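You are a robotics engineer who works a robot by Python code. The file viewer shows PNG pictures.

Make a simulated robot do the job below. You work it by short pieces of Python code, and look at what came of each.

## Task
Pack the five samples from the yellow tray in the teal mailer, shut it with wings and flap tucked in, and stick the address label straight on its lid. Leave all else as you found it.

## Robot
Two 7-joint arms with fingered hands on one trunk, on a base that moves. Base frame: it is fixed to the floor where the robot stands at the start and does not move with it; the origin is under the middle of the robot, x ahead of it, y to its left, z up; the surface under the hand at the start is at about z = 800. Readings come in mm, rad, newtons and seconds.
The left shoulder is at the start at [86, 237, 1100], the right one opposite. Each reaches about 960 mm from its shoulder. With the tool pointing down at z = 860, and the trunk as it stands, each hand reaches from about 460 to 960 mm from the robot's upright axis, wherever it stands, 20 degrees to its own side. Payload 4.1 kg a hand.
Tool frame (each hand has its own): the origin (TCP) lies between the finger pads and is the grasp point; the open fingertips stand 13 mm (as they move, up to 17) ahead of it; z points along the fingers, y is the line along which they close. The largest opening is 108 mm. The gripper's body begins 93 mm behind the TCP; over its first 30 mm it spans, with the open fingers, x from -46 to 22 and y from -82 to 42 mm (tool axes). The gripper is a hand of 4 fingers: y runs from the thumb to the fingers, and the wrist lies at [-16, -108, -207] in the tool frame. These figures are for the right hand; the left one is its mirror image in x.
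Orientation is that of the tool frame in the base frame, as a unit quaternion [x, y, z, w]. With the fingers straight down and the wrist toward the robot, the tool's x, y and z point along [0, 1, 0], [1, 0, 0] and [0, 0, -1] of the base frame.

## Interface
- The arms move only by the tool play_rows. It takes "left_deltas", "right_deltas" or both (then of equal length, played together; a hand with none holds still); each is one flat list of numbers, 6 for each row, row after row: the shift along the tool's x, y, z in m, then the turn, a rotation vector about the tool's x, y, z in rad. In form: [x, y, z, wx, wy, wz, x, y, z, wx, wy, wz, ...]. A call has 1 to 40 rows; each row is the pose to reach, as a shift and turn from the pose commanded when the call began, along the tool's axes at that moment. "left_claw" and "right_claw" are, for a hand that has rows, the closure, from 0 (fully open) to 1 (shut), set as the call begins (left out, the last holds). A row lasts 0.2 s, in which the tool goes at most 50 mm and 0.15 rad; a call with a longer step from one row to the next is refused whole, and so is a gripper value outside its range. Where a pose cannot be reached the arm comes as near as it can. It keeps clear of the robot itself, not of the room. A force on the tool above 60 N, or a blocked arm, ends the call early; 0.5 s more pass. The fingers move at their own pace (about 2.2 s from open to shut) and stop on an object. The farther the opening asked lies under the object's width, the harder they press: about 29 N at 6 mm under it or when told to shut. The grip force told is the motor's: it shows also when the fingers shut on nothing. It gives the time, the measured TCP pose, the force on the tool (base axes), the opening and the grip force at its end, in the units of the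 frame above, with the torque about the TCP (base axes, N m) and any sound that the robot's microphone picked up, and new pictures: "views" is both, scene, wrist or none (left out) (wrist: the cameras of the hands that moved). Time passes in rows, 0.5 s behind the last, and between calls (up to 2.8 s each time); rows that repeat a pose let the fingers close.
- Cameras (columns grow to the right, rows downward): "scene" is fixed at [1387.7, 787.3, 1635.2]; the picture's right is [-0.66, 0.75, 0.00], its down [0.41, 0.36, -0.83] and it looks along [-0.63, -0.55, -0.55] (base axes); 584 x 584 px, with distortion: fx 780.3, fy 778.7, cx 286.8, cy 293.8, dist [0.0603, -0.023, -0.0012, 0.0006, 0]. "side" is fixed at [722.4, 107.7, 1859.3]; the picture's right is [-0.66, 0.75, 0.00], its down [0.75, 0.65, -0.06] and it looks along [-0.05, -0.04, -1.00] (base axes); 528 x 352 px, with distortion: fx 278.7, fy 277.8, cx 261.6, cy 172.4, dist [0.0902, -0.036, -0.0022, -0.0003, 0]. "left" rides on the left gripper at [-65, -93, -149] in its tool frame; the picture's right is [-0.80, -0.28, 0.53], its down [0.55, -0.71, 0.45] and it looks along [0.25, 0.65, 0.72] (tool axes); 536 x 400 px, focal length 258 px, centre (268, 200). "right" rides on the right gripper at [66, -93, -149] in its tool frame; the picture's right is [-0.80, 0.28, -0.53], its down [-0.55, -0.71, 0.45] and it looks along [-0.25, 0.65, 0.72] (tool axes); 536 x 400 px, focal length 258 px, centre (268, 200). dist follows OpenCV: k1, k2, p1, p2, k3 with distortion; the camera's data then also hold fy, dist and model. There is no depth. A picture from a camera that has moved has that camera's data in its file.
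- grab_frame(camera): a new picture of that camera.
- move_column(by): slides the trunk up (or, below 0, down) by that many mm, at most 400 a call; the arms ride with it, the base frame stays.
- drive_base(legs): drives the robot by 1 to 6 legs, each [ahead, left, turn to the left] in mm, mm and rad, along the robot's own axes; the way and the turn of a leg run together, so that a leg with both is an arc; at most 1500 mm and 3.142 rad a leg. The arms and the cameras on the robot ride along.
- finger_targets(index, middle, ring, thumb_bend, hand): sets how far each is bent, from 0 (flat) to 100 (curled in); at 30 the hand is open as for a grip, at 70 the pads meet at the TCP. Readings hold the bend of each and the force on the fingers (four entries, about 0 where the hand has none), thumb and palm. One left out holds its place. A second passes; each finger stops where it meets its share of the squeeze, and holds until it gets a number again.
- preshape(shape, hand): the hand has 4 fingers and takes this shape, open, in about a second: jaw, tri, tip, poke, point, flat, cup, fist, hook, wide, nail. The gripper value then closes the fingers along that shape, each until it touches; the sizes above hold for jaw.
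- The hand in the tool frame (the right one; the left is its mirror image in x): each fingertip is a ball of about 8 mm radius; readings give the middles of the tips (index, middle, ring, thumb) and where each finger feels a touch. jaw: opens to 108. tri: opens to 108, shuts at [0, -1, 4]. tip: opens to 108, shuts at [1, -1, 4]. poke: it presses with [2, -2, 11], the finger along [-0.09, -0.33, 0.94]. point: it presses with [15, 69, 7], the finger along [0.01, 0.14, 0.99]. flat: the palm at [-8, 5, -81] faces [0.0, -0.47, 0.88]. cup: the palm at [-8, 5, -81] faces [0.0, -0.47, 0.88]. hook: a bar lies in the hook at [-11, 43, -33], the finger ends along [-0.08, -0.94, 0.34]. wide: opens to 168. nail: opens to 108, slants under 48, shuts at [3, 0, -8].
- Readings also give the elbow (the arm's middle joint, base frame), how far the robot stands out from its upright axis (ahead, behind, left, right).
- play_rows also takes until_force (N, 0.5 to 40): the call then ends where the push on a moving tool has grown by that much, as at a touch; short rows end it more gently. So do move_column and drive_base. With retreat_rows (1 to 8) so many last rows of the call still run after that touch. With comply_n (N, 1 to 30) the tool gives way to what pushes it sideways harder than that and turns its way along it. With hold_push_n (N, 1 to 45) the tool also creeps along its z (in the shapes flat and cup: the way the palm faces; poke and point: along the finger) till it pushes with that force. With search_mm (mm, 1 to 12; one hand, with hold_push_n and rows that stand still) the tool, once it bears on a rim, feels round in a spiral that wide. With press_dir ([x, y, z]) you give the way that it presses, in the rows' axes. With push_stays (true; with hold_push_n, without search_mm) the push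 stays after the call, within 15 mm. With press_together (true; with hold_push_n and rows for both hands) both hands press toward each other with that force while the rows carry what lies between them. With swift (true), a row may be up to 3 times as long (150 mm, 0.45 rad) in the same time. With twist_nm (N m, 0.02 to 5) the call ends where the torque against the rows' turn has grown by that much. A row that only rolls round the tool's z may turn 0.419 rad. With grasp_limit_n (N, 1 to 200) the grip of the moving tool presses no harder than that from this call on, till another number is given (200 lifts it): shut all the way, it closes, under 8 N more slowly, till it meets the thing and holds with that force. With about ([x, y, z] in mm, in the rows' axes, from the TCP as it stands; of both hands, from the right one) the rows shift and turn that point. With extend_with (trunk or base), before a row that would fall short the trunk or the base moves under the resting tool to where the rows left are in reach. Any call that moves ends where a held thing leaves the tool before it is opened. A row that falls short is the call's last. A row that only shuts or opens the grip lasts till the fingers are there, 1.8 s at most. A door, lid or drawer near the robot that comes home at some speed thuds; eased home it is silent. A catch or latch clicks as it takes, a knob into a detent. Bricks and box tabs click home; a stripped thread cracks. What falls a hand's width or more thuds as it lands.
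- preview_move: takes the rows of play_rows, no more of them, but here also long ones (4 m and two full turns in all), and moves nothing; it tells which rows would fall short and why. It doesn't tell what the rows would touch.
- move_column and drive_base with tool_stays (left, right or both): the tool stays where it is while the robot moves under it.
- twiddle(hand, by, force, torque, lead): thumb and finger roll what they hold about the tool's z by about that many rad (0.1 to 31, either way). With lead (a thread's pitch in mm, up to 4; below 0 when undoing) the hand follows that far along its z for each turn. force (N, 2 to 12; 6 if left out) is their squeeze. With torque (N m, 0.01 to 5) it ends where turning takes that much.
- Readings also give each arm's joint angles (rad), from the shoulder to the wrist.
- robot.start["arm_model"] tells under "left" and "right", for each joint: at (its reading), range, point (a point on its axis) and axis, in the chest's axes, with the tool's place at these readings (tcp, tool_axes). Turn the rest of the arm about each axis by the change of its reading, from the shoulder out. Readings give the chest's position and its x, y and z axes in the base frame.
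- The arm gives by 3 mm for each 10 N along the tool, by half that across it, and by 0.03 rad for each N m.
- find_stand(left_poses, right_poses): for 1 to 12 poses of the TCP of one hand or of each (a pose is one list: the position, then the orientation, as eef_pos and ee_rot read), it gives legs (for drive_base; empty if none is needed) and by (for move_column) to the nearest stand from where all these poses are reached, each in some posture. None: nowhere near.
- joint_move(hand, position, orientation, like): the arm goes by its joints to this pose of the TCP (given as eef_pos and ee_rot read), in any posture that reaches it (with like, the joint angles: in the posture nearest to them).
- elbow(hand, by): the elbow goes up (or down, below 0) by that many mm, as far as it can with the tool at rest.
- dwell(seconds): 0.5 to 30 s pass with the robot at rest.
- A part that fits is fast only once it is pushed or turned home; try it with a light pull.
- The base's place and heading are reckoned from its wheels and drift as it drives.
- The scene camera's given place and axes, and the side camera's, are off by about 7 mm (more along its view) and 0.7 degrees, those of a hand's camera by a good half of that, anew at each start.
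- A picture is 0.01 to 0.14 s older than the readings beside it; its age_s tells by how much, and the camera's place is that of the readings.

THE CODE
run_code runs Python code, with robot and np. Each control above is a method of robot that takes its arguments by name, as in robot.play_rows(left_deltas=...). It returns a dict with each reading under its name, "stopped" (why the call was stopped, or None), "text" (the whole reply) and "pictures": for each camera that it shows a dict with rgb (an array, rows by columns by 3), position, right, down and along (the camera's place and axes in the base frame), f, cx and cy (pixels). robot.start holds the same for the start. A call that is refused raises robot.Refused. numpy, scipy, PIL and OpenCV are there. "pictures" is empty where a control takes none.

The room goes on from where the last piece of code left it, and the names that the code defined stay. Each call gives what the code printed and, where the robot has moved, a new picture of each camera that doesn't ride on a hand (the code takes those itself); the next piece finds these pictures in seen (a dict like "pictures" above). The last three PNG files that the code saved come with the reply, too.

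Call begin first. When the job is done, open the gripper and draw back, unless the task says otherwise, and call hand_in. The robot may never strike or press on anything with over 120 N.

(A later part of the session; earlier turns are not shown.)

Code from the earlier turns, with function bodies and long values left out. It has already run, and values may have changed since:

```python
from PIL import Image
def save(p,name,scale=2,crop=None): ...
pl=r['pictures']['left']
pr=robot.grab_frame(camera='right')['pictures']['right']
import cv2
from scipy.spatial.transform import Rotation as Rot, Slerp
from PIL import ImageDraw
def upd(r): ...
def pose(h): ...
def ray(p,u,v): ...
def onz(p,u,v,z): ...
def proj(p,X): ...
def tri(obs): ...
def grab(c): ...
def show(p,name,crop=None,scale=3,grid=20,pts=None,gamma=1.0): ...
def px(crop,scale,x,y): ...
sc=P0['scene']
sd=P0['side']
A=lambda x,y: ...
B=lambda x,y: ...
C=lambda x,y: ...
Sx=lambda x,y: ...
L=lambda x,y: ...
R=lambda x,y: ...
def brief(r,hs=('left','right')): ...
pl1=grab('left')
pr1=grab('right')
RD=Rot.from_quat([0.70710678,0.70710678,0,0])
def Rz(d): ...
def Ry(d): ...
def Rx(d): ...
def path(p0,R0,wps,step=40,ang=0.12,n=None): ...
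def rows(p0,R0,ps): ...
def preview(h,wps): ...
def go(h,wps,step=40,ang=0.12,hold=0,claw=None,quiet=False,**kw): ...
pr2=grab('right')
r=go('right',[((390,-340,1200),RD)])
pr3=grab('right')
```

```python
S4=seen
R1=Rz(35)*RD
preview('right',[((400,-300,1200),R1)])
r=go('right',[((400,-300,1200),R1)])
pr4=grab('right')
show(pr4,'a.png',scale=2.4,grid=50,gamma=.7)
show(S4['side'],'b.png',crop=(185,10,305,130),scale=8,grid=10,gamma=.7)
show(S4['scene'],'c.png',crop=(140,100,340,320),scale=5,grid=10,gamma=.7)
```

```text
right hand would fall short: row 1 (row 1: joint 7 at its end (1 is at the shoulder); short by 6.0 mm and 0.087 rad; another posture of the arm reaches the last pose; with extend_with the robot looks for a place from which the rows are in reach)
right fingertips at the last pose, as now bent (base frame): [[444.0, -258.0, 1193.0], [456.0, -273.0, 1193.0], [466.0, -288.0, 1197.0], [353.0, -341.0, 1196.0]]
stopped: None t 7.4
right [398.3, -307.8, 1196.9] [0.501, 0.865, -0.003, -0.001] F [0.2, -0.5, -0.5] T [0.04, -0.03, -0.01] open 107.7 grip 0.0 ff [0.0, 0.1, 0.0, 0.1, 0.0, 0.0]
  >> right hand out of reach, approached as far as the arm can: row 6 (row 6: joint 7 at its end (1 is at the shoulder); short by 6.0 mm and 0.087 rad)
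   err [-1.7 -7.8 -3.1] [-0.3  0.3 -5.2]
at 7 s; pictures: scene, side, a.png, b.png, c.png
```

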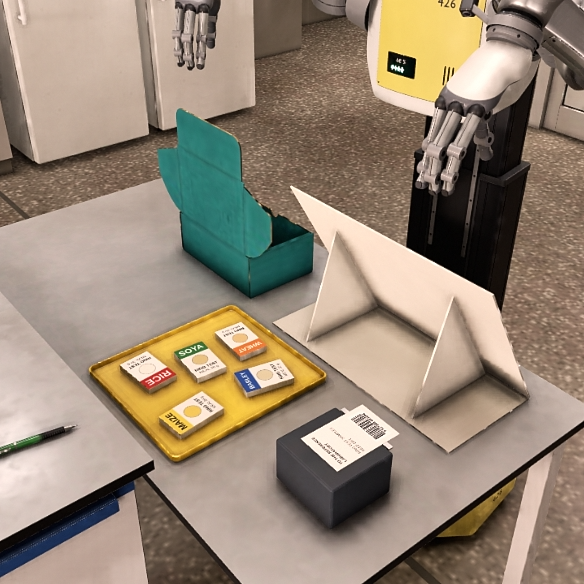

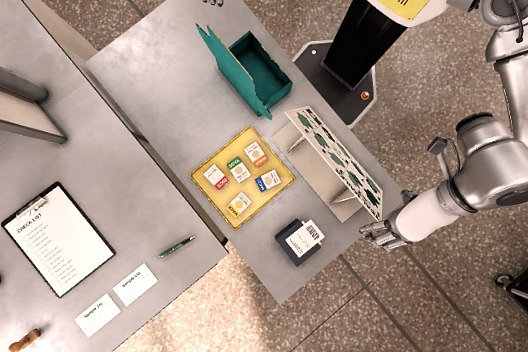

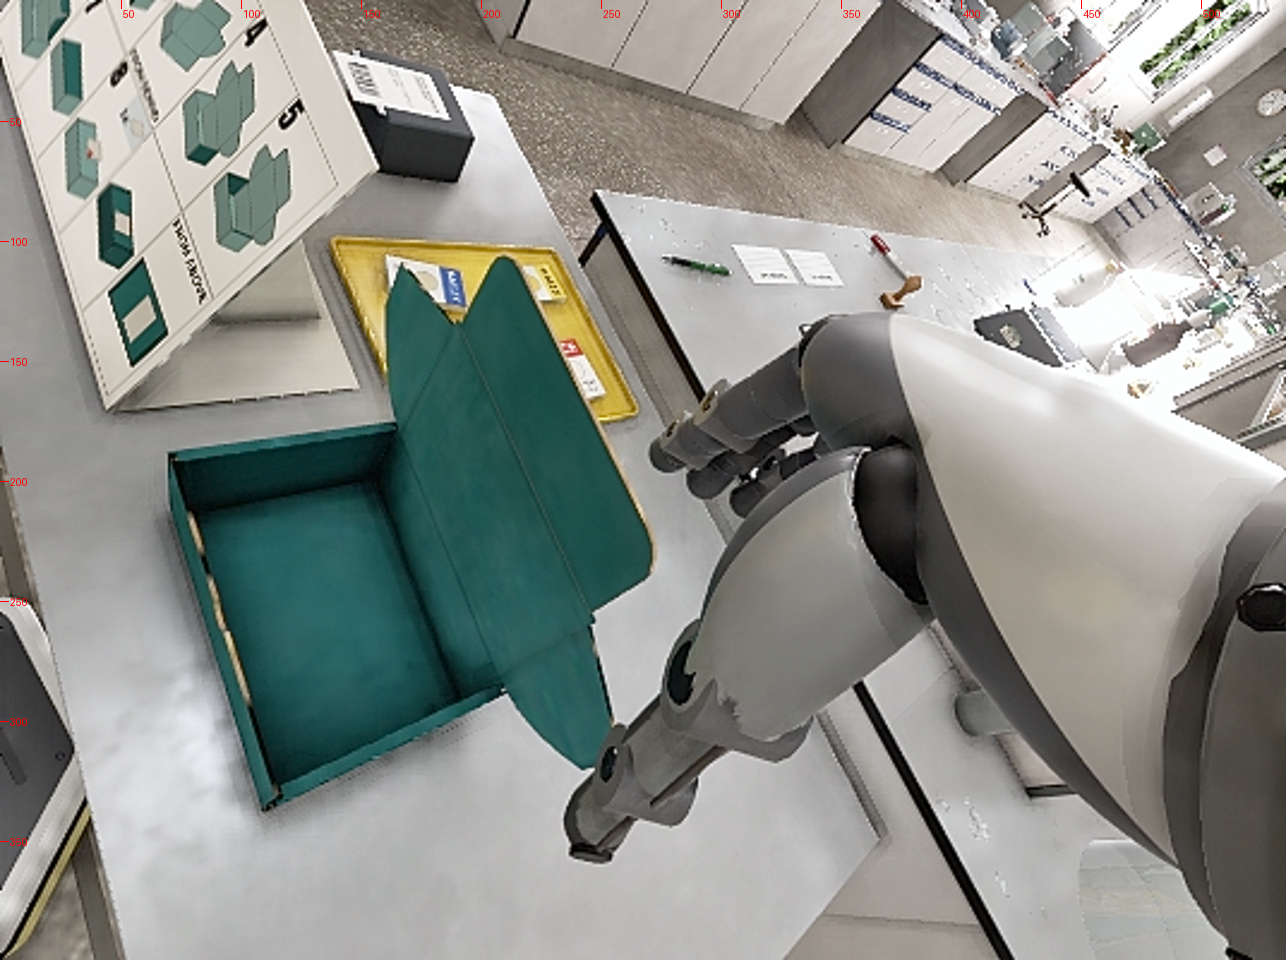

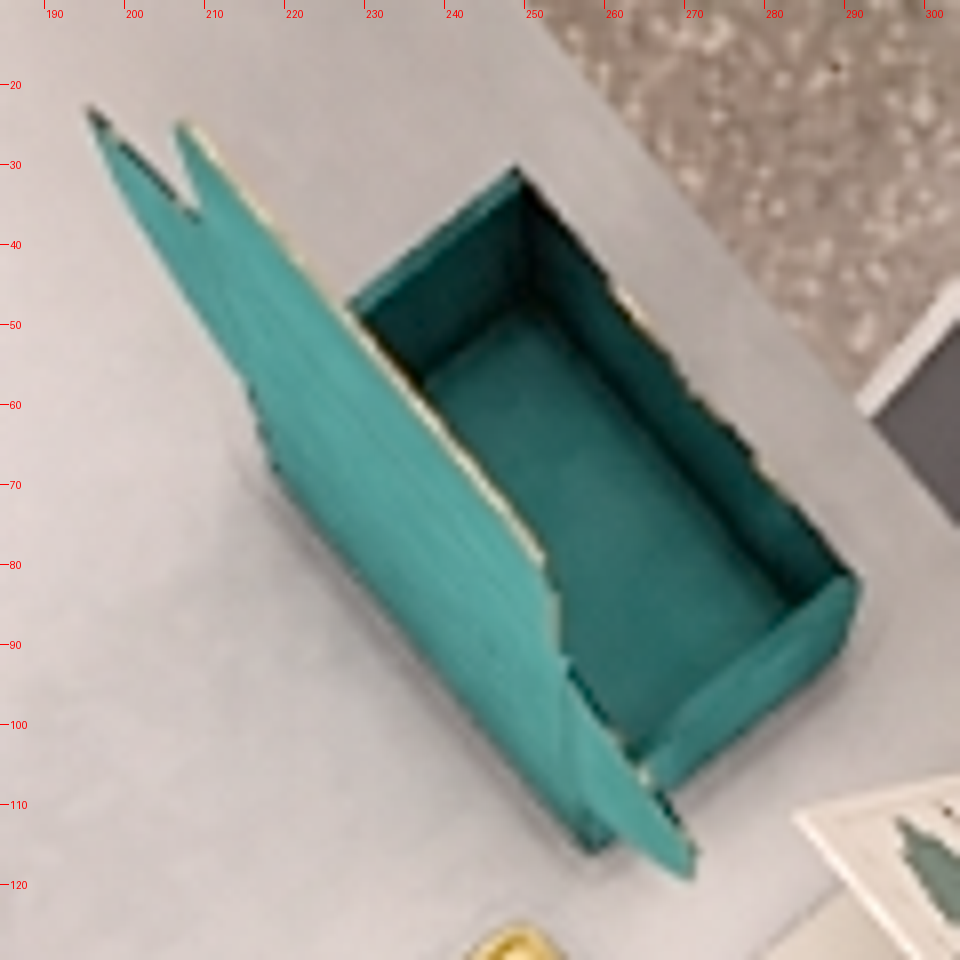

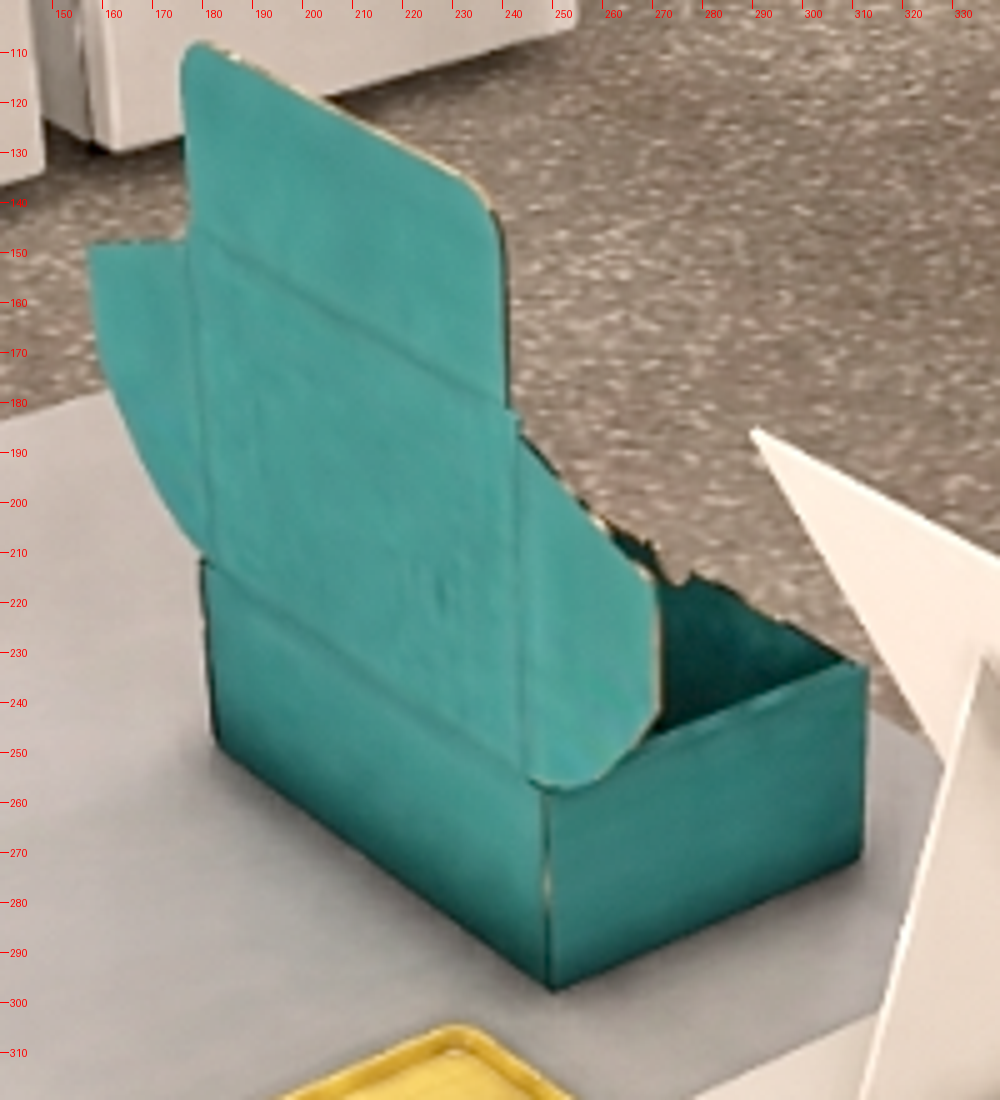

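```python
r=go('right',[((520,-330,1230),RD)])
pr5=grab('right')
r=upd(robot.drive_base(legs=[[-220,0,0]])); brief(r); print(r['robot x, y, heading'])
pl2=grab('left'); pr6=grab('right')
show(pl2,'a.png',scale=2.4,grid=50);show(pr6,'b.png',scale=2.4,grid=50,gamma=.7)
```

```text
stopped: None t 8.9
right [519.9, -328.1, 1230.7] [0.706, 0.708, -0.001, -0.003] F [0.1, 0.8, -0.2] T [0.01, 0.02, 0.04] open 107.7 grip 0.1 ff [0.1, 0.0, 0.0, 0.0, 0.0, 0.0]
   err [-0.1  1.9  0.7] [0.2 0.3 0.2]
stopped: None t 11.2
left [361.1, 343.1, 1226.1] [0.707, 0.707, 0.0, 0.0] F [0.5, 0.3, -0.2] T [0.06, -0.01, 0.0] open 107.8 grip 0.0 ff [0.0, 0.0, 0.0, 0.0, 0.1, 0.1]
right [301.2, -327.9, 1232.2] [0.705, 0.709, -0.001, -0.002] F [0.7, -0.1, 0.3] T [0.0, 0.03, -0.02] open 107.7 grip 0.1 ff [0.0, 0.0, 0.1, 0.0, 0.0, 0.0]
[-218.8, 3.0, 0.004]
at 11 s; pictures: scene, side, a.png, b.png
```

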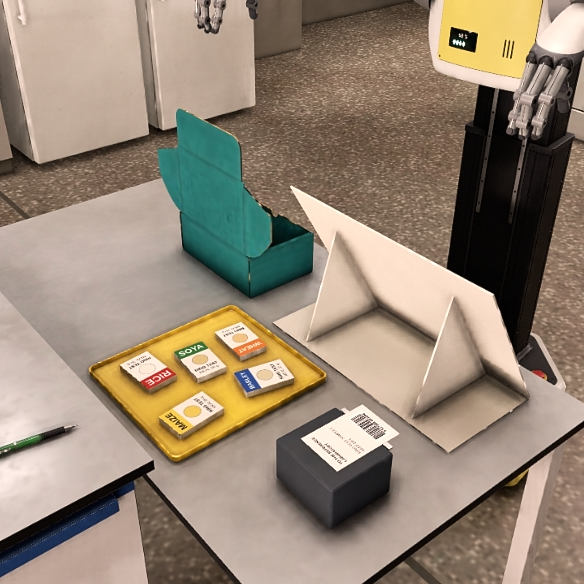

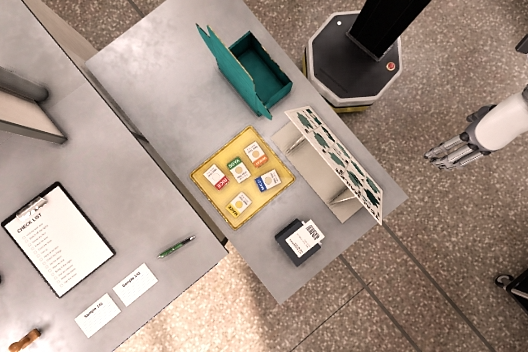

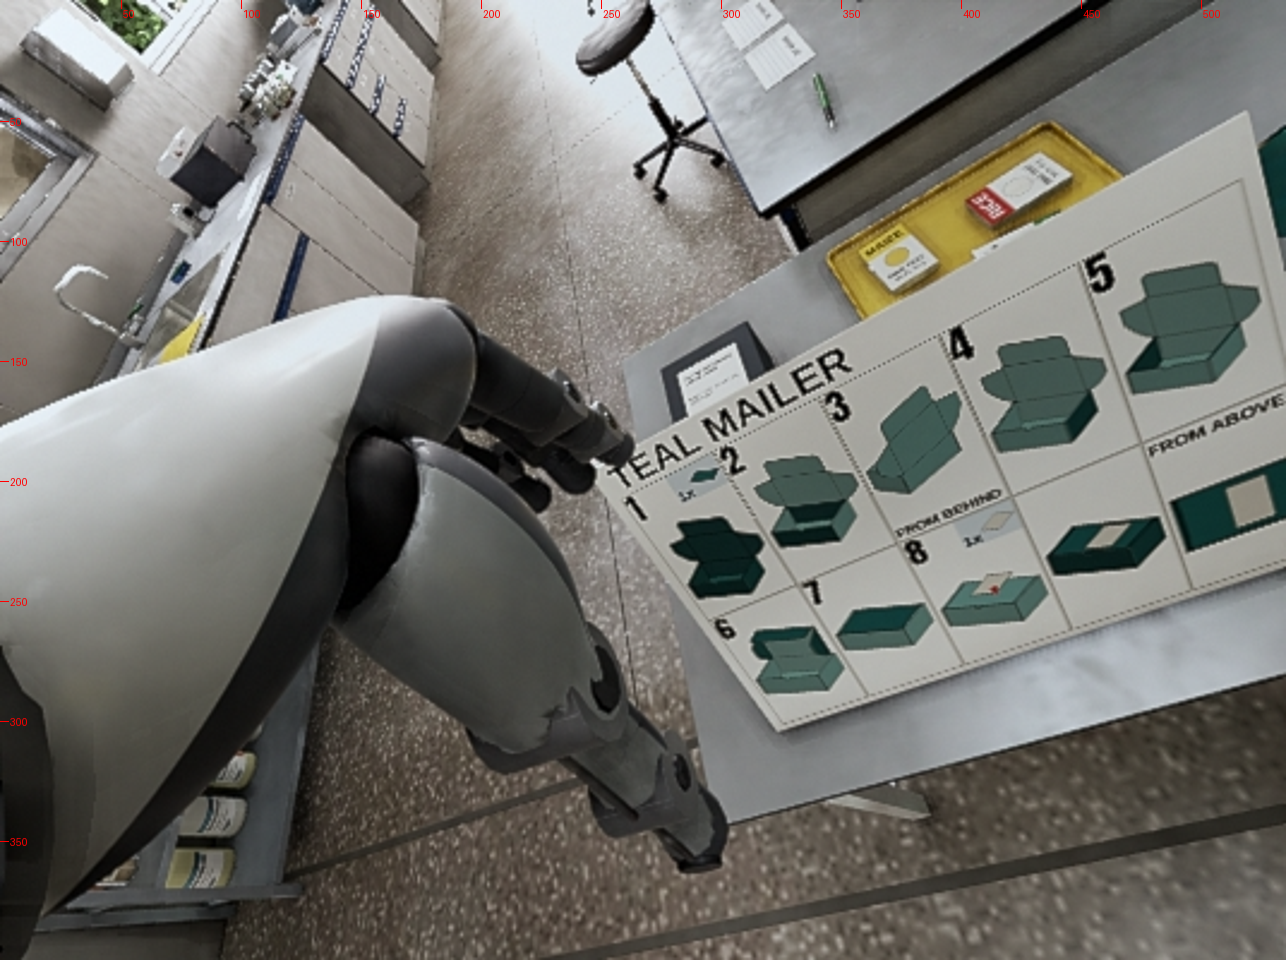

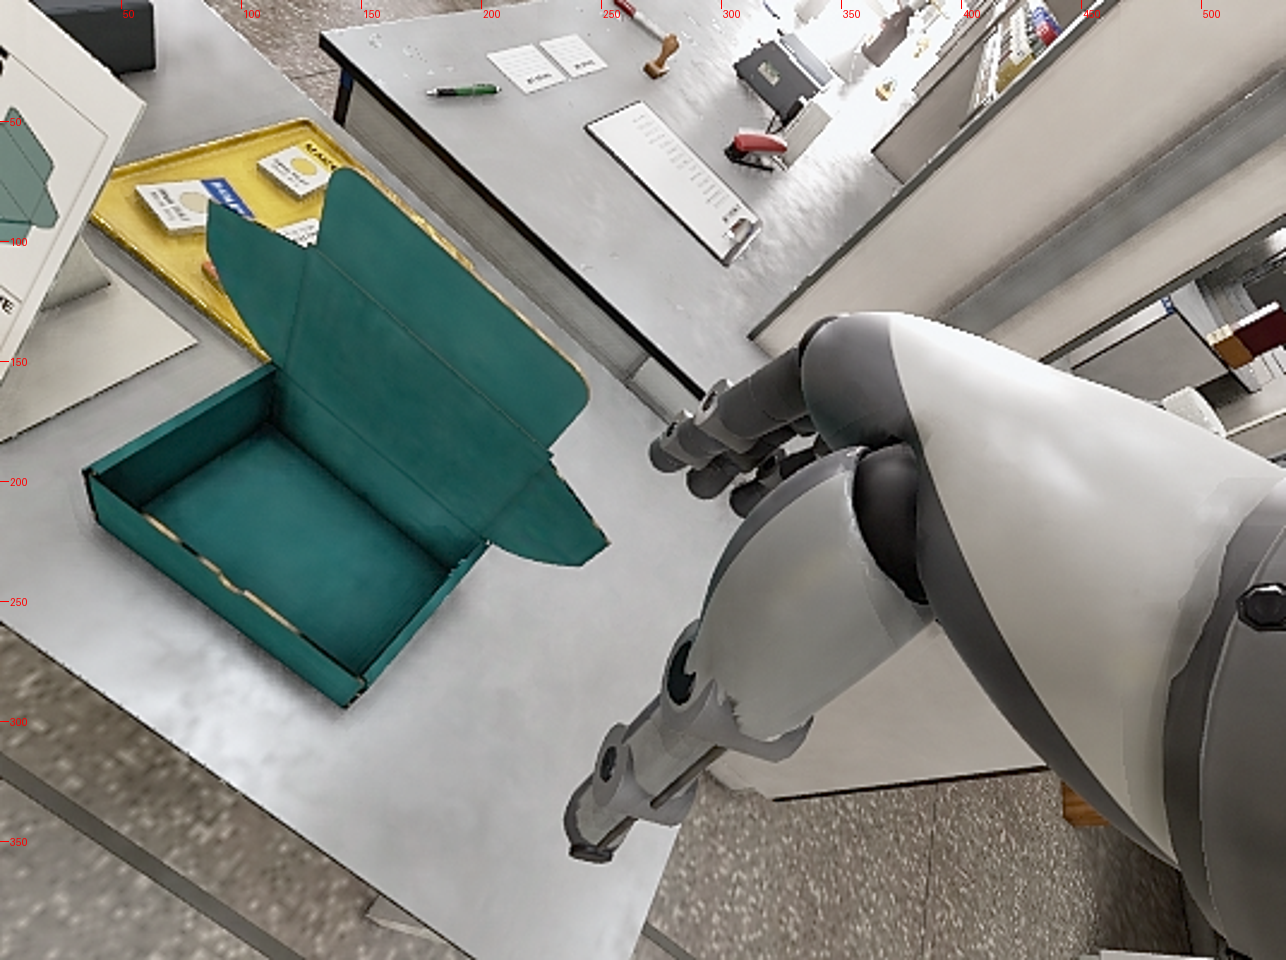

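```python
preview('left',[((300,380,1150),RD),((300,380,1000),RD)])
r=go('left',[((310,380,1150),RD),((300,380,1000),RD)])
pl3=grab('left')
show(pl3,'a.png',scale=2.4,grid=50)
```

```text
every row is in reach
left fingertips at the last pose, as now bent (base frame): [[359.0, 372.0, 997.0], [360.0, 391.0, 997.0], [360.0, 409.0, 1001.0], [237.0, 388.0, 999.0]]
stopped: None t 13.8
left [299.5, 379.7, 1001.5] [0.707, 0.707, 0.0, 0.0] F [0.4, -0.6, -0.8] T [-0.02, -0.02, -0.04] open 108.0 grip 0.0 ff [0.1, 0.0, 0.0, 0.0, 0.1, 0.0]
   err [-0.5 -0.3  1.5] [0. 0. 0.]
at 14 s; pictures: scene, side, a.png
```

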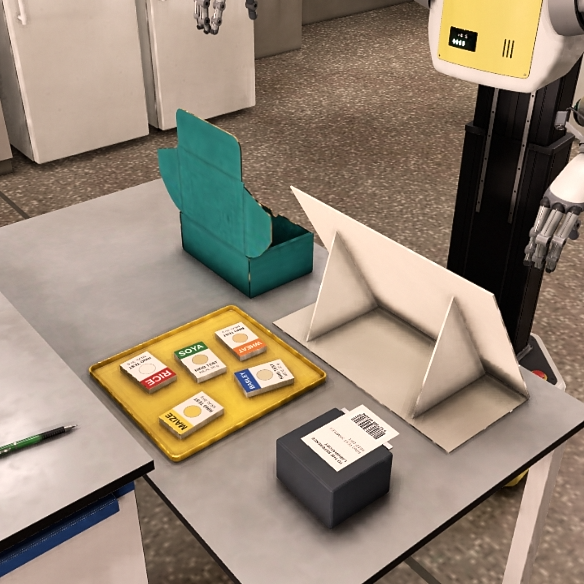

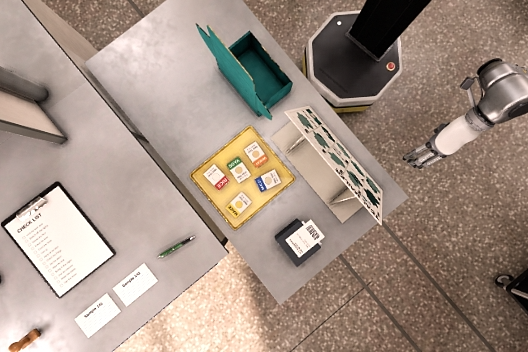

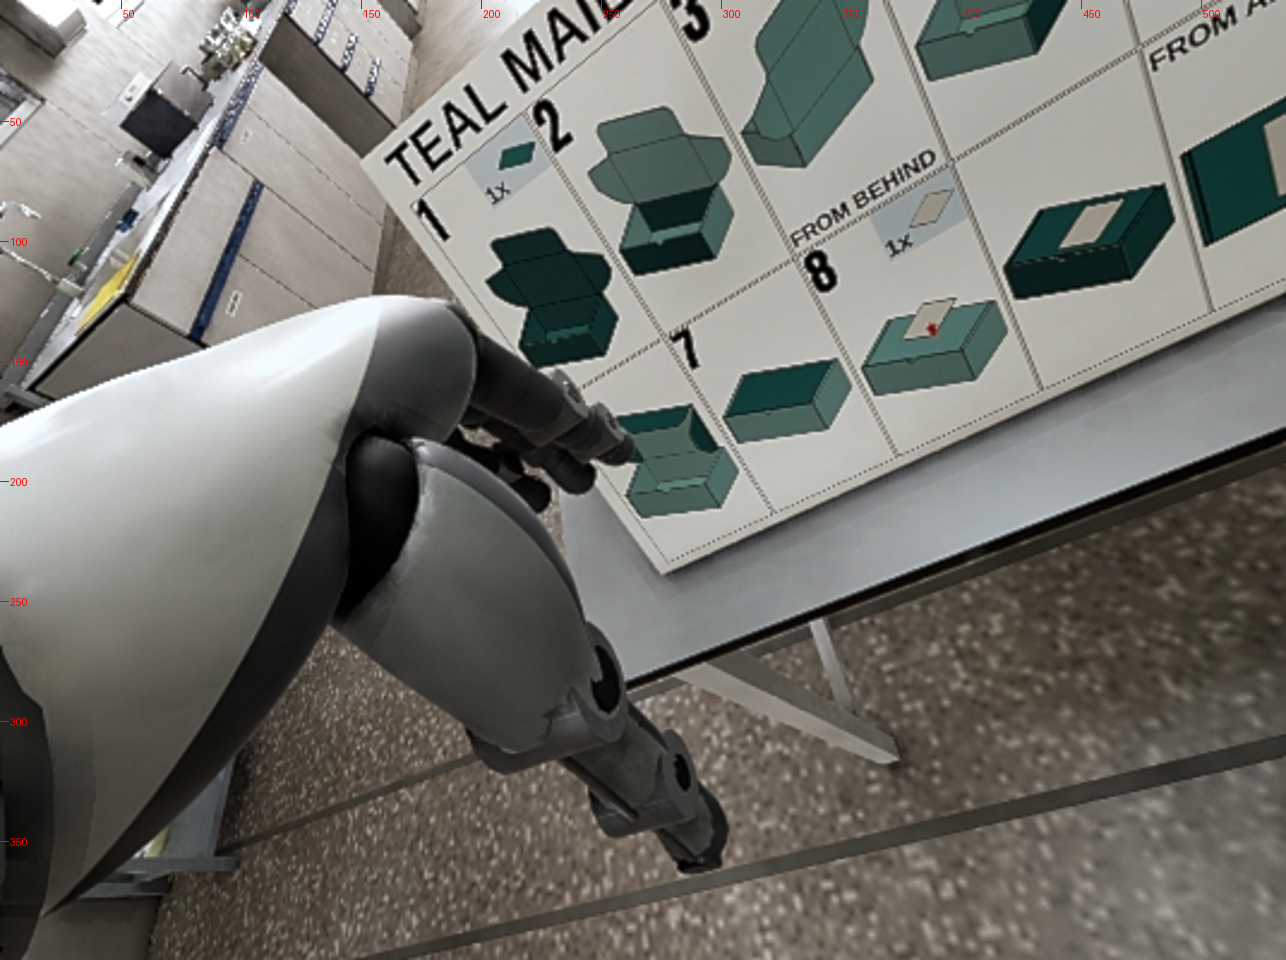

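```python
L2=lambda x,y:(pl2,*px((0,0),2.4,x,y)); L3=lambda x,y:(pl3,*px((0,0),2.4,x,y))
sTL=tri([L2(590,470),L3(360,158),L(342,593)]); sBL=tri([L2(780,733),L3(665,574)]); 
R4=lambda x,y:(pr4,*px((0,0),2.4,x,y)); R6=lambda x,y:(pr6,*px((0,0),2.4,x,y))
sTR=tri([L2(1247,111),R4(379,166),R6(146,103)])
print(sTL,sBL,sTR)
def rect(p,O,U,V,w,h,s):
    gu,gv=np.meshgrid(np.arange(int(w*s))/s,np.arange(int(h*s))/s)
    X=O+gu[...,None]*U+gv[...,None]*V
    X=X.reshape(-1,3)-np.array(p['position'])
    c=np.stack([X@p['right'],X@p['down'],X@p['along']],1)
    x=c[:,0]/c[:,2];y=c[:,1]/c[:,2]
    if 'dist' in p:
        k1,k2,p1,p2,k3=p['dist'];r2=x*x+y*y;f=1+k1*r2+k2*r2*r2+k3*r2**3
        x,y=x*f+2*p1*x*y+p2*(r2+2*x*x), y*f+p1*(r2+2*y*y)+2*p2*x*y
    mu=(x*p['f']+p['cx']).reshape(gu.shape).astype(np.float32);mv=(y*p.get('fy',p['f'])+p['cy']).reshape(gu.shape).astype(np.float32)
    return cv2.remap(np.asarray(p['rgb']).astype(np.uint8),mu,mv,cv2.INTER_CUBIC)
U=sTR[0]-sTL[0];w=np.linalg.norm(U);U/=w;V=sBL[0]-sTL[0];hh=np.linalg.norm(V);V/=hh
r=go('left',[((300,230,1020),RD)])
pl4=grab('left')
Image.fromarray((255*(rect(pl4,sTL[0],U,V,w,hh,3.2)/255.)**.7).astype(np.uint8)).save('a.png')
Image.fromarray((255*(rect(pl3,sTL[0],U,V,w,hh,3.2)/255.)**.7).astype(np.uint8)).save('b.png')
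Image.fromarray((255*(rect(pl2,sTL[0],U,V,w,hh,3.2)/255.)**.7).astype(np.uint8)).save('c.png')
```

```text
(array([ 579.1,  419.8, 1069.7]), [1.8, 2.3, 2.9]) (array([434.2, 444.5, 805. ]), [0.0, 0.0]) (array([ 517.6,    4.9, 1062.9]), [3.8, 3.1, 1.3])
stopped: None t 15.8
left [299.9, 231.5, 1018.5] [0.707, 0.707, 0.0, 0.0] F [-0.2, 0.4, -0.8] T [-0.04, 0.02, -0.01] open 108.0 grip 0.1 ff [0.1, 0.0, 0.0, 0.1, 0.0, 0.0]
   err [-0.1  1.5 -1.5] [0. 0. 0.]
at 16 s; pictures: scene, side, a.png, b.png, c.png
```

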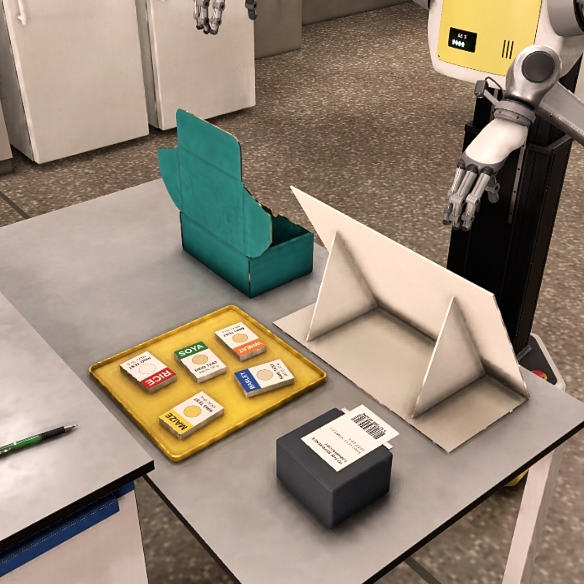

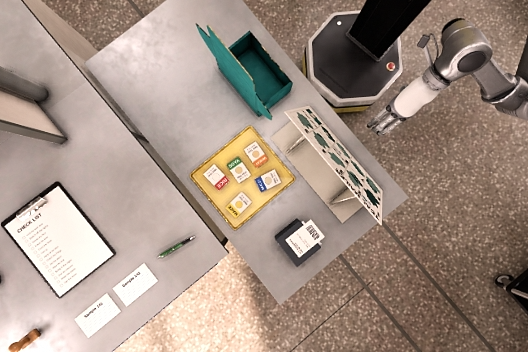

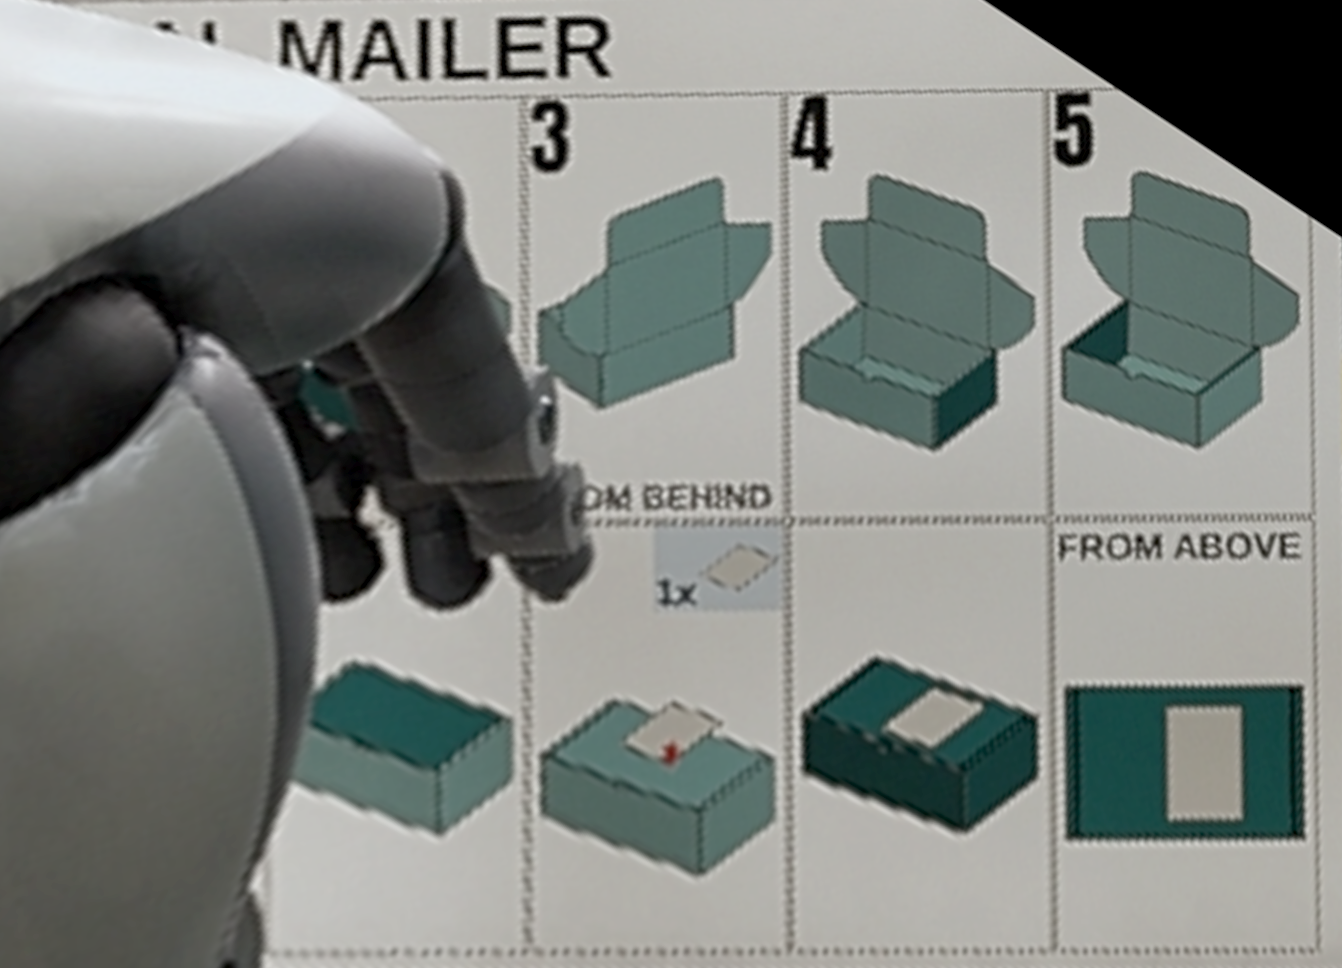

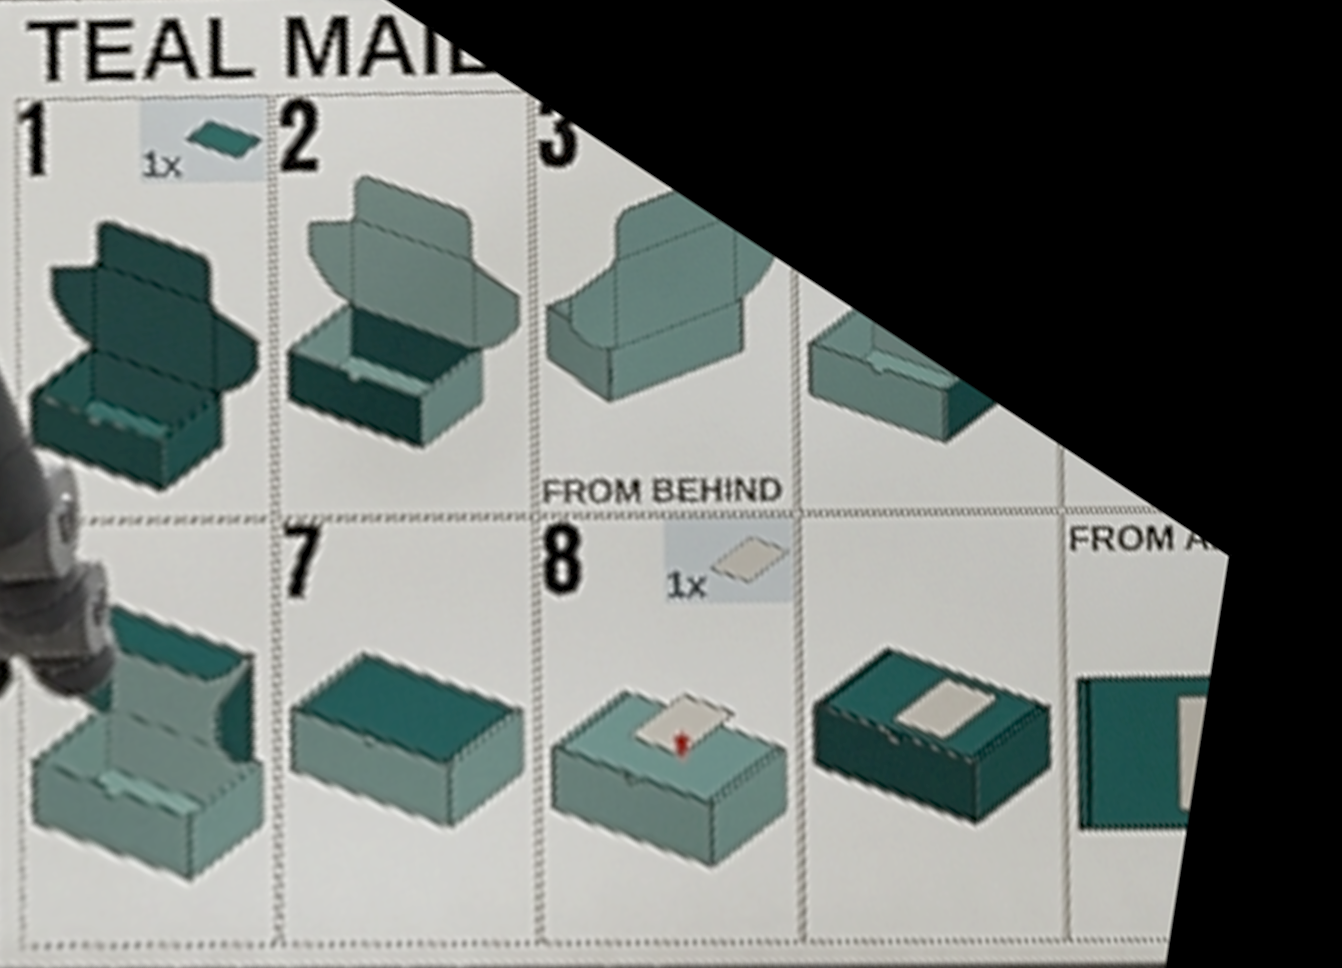

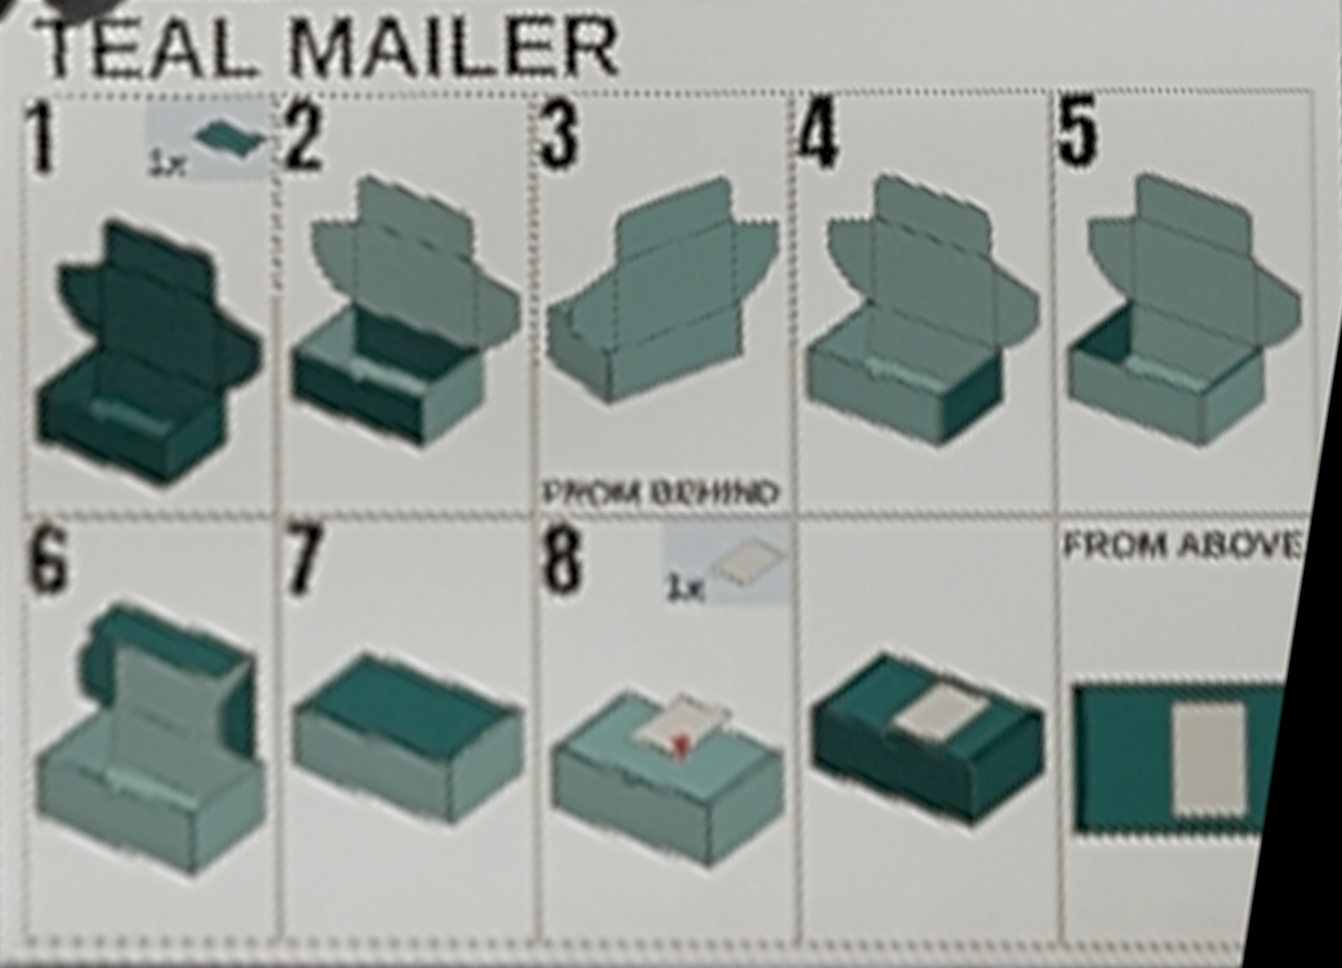

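```python
from scipy.optimize import least_squares
sc4=S4['scene'];sd4=S4['side']
def V_(p,cam,base,crop,s): return lambda x,y:(p,cam,base,*px(crop,s,x,y))
a=V_(sd,'side',0,(170,10),4.5); a8=V_(sd4,'side',0,(185,10),8); b=V_(sc,'scene',0,(140,100),5); c=V_(sc,'scene',0,(260,380),6); s2=V_(sc,'scene',0,(0,0),2)
l0=V_(pl,'left',0,(0,0),2); l1=V_(pl1,'left',0,(0,0),2); l2=V_(pl2,'left',1,(0,0),2.4); l3=V_(pl3,'left',1,(0,0),2.4)
r0=V_(pr,'right',0,(0,0),2); r1=V_(pr1,'right',0,(0,0),2); r2=V_(pr2,'right',0,(0,0),2); r3=V_(pr3,'right',0,(0,0),2); r4=V_(pr4,'right',0,(0,0),2.4); r6=V_(pr6,'right',1,(0,0),2.4)
OBS=dict(
 lab1=[a(633,942),c(615,146),l0(665,417),l1(731,493)],lab2=[a(696,1021),c(837,321),l0(574,457),l1(658,520)],
 lab3=[a(583,1115),c(465,551),l0(548,343),l1(627,427)],lab4=[a(519,1036),c(244,351),l0(626,304),l1(692,398),l2(737,341)],
 wheat=[a(386,650),s2(480,677),r0(149,543),r1(149,596)],soya=[a(310,720),s2(400,719),r0(257,437),r1(229,511),r2(175,318),l1(1018,314)],
 rice=[a(208,748),s2(295,738),r0(370,397),l0(1028,86),l1(1000,241),r1(319,473),r2(258,303),r3(287,218),l2(1019,187)],
 barley=[a(443,768),s2(529,749),r0(36,392),l0(951,299),l1(941,410),r1(70,491),r2(38,279),r3(85,176),r6(193,202)],
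 maize=[a(311,874),s2(385,823),r0(232,283),l0(845,187),l1(860,307),r1(212,389),r2(165,227),r3(199,141),l2(896,256),r6(304,166)],
 signTR=[a(515,457),b(752,428),l2(1247,111),r4(379,166),r6(146,103)],
 signTL=[l0(342,593),l1(579,640),s2(990,590),l2(590,470),l3(360,158)],
 signbase=[a(455,569),s2(545,647),r1(62,712),r2(24,436),r3(79,314),r4(358,388),r6(197,343)],
 FLtop=[a8(860,580),b(867,668),r4(169,454),r6(85,470)],
 FRtop=[a8(517,166),r3(218,685),r4(270,806),r6(362,694)],
 wingL=[b(657,572),r3(57,177),r4(402,263),r6(211,201)],
 wingR=[a8(88,105),b(88,245),r2(443,700),r3(476,523),r6(610,543)],
 lidL=[b(515,412),r2(80,404),r3(158,224),r4(459,323),r6(310,247)],
 lidR=[b(187,240),r2(370,625),r3(412,438),r4(594,617),r6(551,454),a8(200,220)],
 hingeL=[r3(143,340),r4(396,427),r6(274,364),b(527,780)],
 hingeR=[r3(359,512),r4(503,688),r6(487,541),b(212,562)],
 BLbot=[a8(595,855),b(551,992)],
 tab2=[r0(259,75),r1(233,226),r2(185,92),r3(217,14),r4(594,191),r6(320,32),s2(307,923),l0(657,128),l1(715,250),a(265,1090),l2(765,210)],
 pentip=[r0(406,158),r1(353,278),r2(293,148),r3(317,74),s2(156,851),l1(785,170),l2(833,129),r6(426,93)],
)
cams=['scene','side','left','right']
def corr(p,cam,dx,bx=None):
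    M=np.stack([p['right'],p['down'],p['along']],1); 
    u_,_,vt=np.linalg.svd(M); M=u_@vt
    pos=np.array(p['position'])+M@dx[:3]; M=M@Rot.from_rotvec(dx[3:]).as_matrix()
    if bx is not None and cam in('left','right'):
        Q=Rot.from_rotvec([0,0,bx[2]]).as_matrix(); pos=Q@pos+np.array([bx[0],bx[1],0]); M=Q@M
    q=dict(p);q.update(position=pos,right=M[:,0],down=M[:,1],along=M[:,2]);return q
def runBA(OBS,nb=1,extra=None):
    names=list(OBS)
    X0=np.array([tri([(o[0],o[3],o[4]) for o in OBS[n]])[0] for n in names])
    def res(v,det=False):
        D={c:v[6*i:6*i+6] for i,c in enumerate(cams)}; Bx=[None]+[v[24+3*i:27+3*i] for i in range(nb)]; X=v[24+3*nb:].reshape(-1,3)
        out=[];cache={}
        for n,x in zip(names,X):
            e=[]
            for p,cam,bs,u,w in OBS[n]:
                k=id(p)
                if k not in cache: cache[k]=corr(p,cam,D[cam],Bx[bs])
                e+=list(proj(cache[k],x)[0]-[u,w])
            if det: print(n,x,np.array(e))
            out+=[t/0.7 for t in e]
        for c_ in cams:
            k=1 if c_ in('scene','side') else .55
            out+=list(D[c_][:3]/(k*np.array([5,5,8])))+list(D[c_][3:]/(k*0.009))
        for bx in Bx[1:]: out+=list(bx/[4,4,.006])
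        if extra: out+=extra(dict(zip(names,X)),D,Bx)
        return np.array(out)
    s=least_squares(res,np.r_[np.zeros(24+3*nb),X0.ravel()],loss='soft_l1',x_scale='jac',max_nfev=30)
    res(s.x,True); v=s.x
    D={c:v[6*i:6*i+6] for i,c in enumerate(cams)}
    for c_ in cams: print(c_,D[c_][:3],np.degrees(D[c_][3:]).round(2).tolist())
    print(v[24:24+3*nb].round(4).tolist())
    return D,[None]+[v[24+3*i:27+3*i] for i in range(nb)],dict(zip(names,v[24+3*nb:].reshape(-1,3)))
D,Bx,PT=runBA(OBS)
```

```text
lab1 [686.6 300.7 875. ] [ 0.4 -0.3  0.3  0.2  0.3 -1.  -0.1  0.3]
lab2 [699.8 375.1 874.9] [ 0.3 -0.5  0.5  0.2  0.  -0.8  0.2 -0. ]
lab3 [814.  356.1 876.4] [-0.3  0.2  0.1 -0.  -0.3  0.5  0.5 -0.7]
lab4 [799.6 279.9 875.3] [-0.1 -0.5  0.2  0.2  0.1 -0.4  0.3  0.1 -1.   0.1]
wheat [636.8  -1.3 813.4] [ 0.2 -0.5  0.   0.1  0.2 -0.4 -0.2  0.5]
soya [724.1  -9.  814.2] [ 0.1 -0.1  0.2  0.1  0.2 -0.5 -0.3  0.6  0.5 -0.1  0.1  0.1]
rice [799.6 -55.7 814.2] [ 0.   0.5 -0.2  0.1  0.1  0.1  0.3 -0.2 -0.2  0.5 -0.5  0.4  0.3  0.4 -0.2 -0.3 -0.5 -0.5]
barley [680.4  99.6 815.2] [ 0.  -0.4  0.5  0.1  0.4  0.2 -0.1 -0.  -0.1  0.  -0.3  0.1 -0.2 -0.2 -0.1 -0.1  1.1 -0.1]
maize [820.3  77.3 815. ] [ 0.   0.2 -0.   0.2  0.1 -0.   0.   0.   0.2  0.2 -0.3  0.4  0.2 -0.5 -0.1  0.   0.1 -0.2  0.1 -0.2]
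signTR [ 511.4    3.  1063.4] [-0.5 -0.2 -0.1  0.7  0.1 -0.3 -0.1  0.4 -0.5 -0.5]
signTL [ 576.7  417.2 1065.4] [ 0.2 -0.3 -0.8  1.5 -2.2 -0.5 -0.7  0.2  0.2  0.4]
signbase [550.8  -2.5 799.5] [-0.4  1.1  0.4 -0.2 -0.8 -0.   0.9  0.5 -0.1 -0.1  0.5  0.   0.1 -0. ]
FLtop [367.6 -64.4 887.6] [ 0.2 -0.1 -0.5 -0.   0.6 -0.3 -0.6  0.5]
FRtop [ 325.1 -298.7  879.9] [ 1.2 -0.  -0.  -0.2  0.1 -0.1  0.3  0.5]
wingL [ 527.3  -27.2 1006.1] [-0.6  0.  -0.9  0.1  0.3  0.5  0.1 -0.4]
wingR [ 470.4 -389.6 1002. ] [-0.   0.   0.4  0.   0.3 -0.2 -0.3 -0.   0.3  0.3]
lidL [ 517.  -102.6 1037.8] [ 0.1  0.3  1.4  1.1 -1.3 -0.2 -0.2 -0.2  0.4 -1.2]
lidR [ 484.8 -311.5 1033.9] [-0.1 -1.1  0.2 -0.8 -0.3 -0.1 -0.6  0.6  0.   0.3 -0.   0.3]
hingeL [516.5 -93.9 890.9] [ 0.2 -0.1  0.2 -0.5  0.4  0.5  3.5  0.1]
hingeR [ 480.2 -319.9  887.6] [-0.1 -0.1 -0.2 -0.4  0.1  0.7 -0.6 -0.2]
BLbot [520.9 -88.7 800.4] [-0.4  0.   0.2 -0. ]
tab2 [962.5 162.7 878.6] [-0.5  0.8 -0.3 -0.2  0.5 -0.2 -0.1  1.1  1.2 -0.4  0.4 -0.1 -0.3 -1.6  0.8  1.6 -2.2  0.2 -0.4  0.9 -1.7 -0.2]
pentip [992.8  38.7 883.4] [ 0.2 -0.1 -0.8  0.1 -0.  -0.6 -0.  -0.2 -0.6  0.1  1.3  0.1  0.4  0.2 -0.4 -0.1]
scene [-7.3 -1.4 -5.9] [-0.5, -0.21, -0.39]
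side [-1.5 -0.8  1.6] [-0.23, -0.06, -0.42]
left [ 2.1 -0.4 -0.6] [-0.59, 0.31, 0.33]
right [ 0.   4.5 -5.8] [0.21, 0.16, 0.02]
[-2.5006, -1.0777, -0.0027]
at 16 s; pictures: none, as the robot has not moved
```

```python
BX={'cur':np.array(Bx[1])}
def fix(p,cam,bx='cur'):
    return corr(p,cam,D[cam],BX['cur'] if isinstance(bx,str) else bx)
def G(cam): return fix(grab(cam),cam)
def plane(p,name,O,U,V,ur,vr,s=4,gamma=.8,grid=20,ret=False,marks=()):
    # picture: right = U coordinate from ur[0] to ur[1], down = V coordinate from vr[0] to vr[1]
    O=np.array(O,float);U=np.array(U,float);V=np.array(V,float)
    su=np.sign(ur[1]-ur[0]);sv=np.sign(vr[1]-vr[0])
    a=rect(p,O+U*ur[0]+V*vr[0],U*su,V*sv,abs(ur[1]-ur[0]),abs(vr[1]-vr[0]),s)
    if ret: return a
    im=Image.fromarray((255*(a/255.)**gamma).astype(np.uint8)); d=ImageDraw.Draw(im)
    us=range(int(np.ceil(min(ur)/grid))*grid,int(max(ur))+1,grid); vs=range(int(np.ceil(min(vr)/grid))*grid,int(max(vr))+1,grid)
    for u in us:
        x=(u-ur[0])*su*s; d.text((x+2,2),str(u),fill=(255,0,0))
        for v in vs:
            y=(v-vr[0])*sv*s; d.line([x-2,y,x+2,y],fill=(255,0,0)); d.line([x,y-2,x,y+2],fill=(255,0,0))
    for v in vs: d.text((2,(v-vr[0])*sv*s+2),str(v),fill=(255,0,0))
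    for u,v in marks:
        x=(u-ur[0])*su*s;y=(v-vr[0])*sv*s; d.ellipse([x-3,y-3,x+3,y+3],outline=(0,0,255))
    if name: im.save(name)
    return im
def top(p,name,z,xr,yr,s=4,**k): return plane(p,name,[0,0,z],[0,1,0],[1,0,0],(yr[1],yr[0]),(xr[1],xr[0]),s,**k)
top(fix(sc,'scene'),'a.png',814.5,(560,900),(-140,180),3.3)
top(fix(pr1,'right',None),'b.png',814.5,(560,900),(-140,180),3.3)
top(fix(pr4,'right',None),'c.png',887,(300,560),(-360,-30),3.6,gamma=.6)
```

```text
at 16 s; pictures: a.png, b.png, c.png
```

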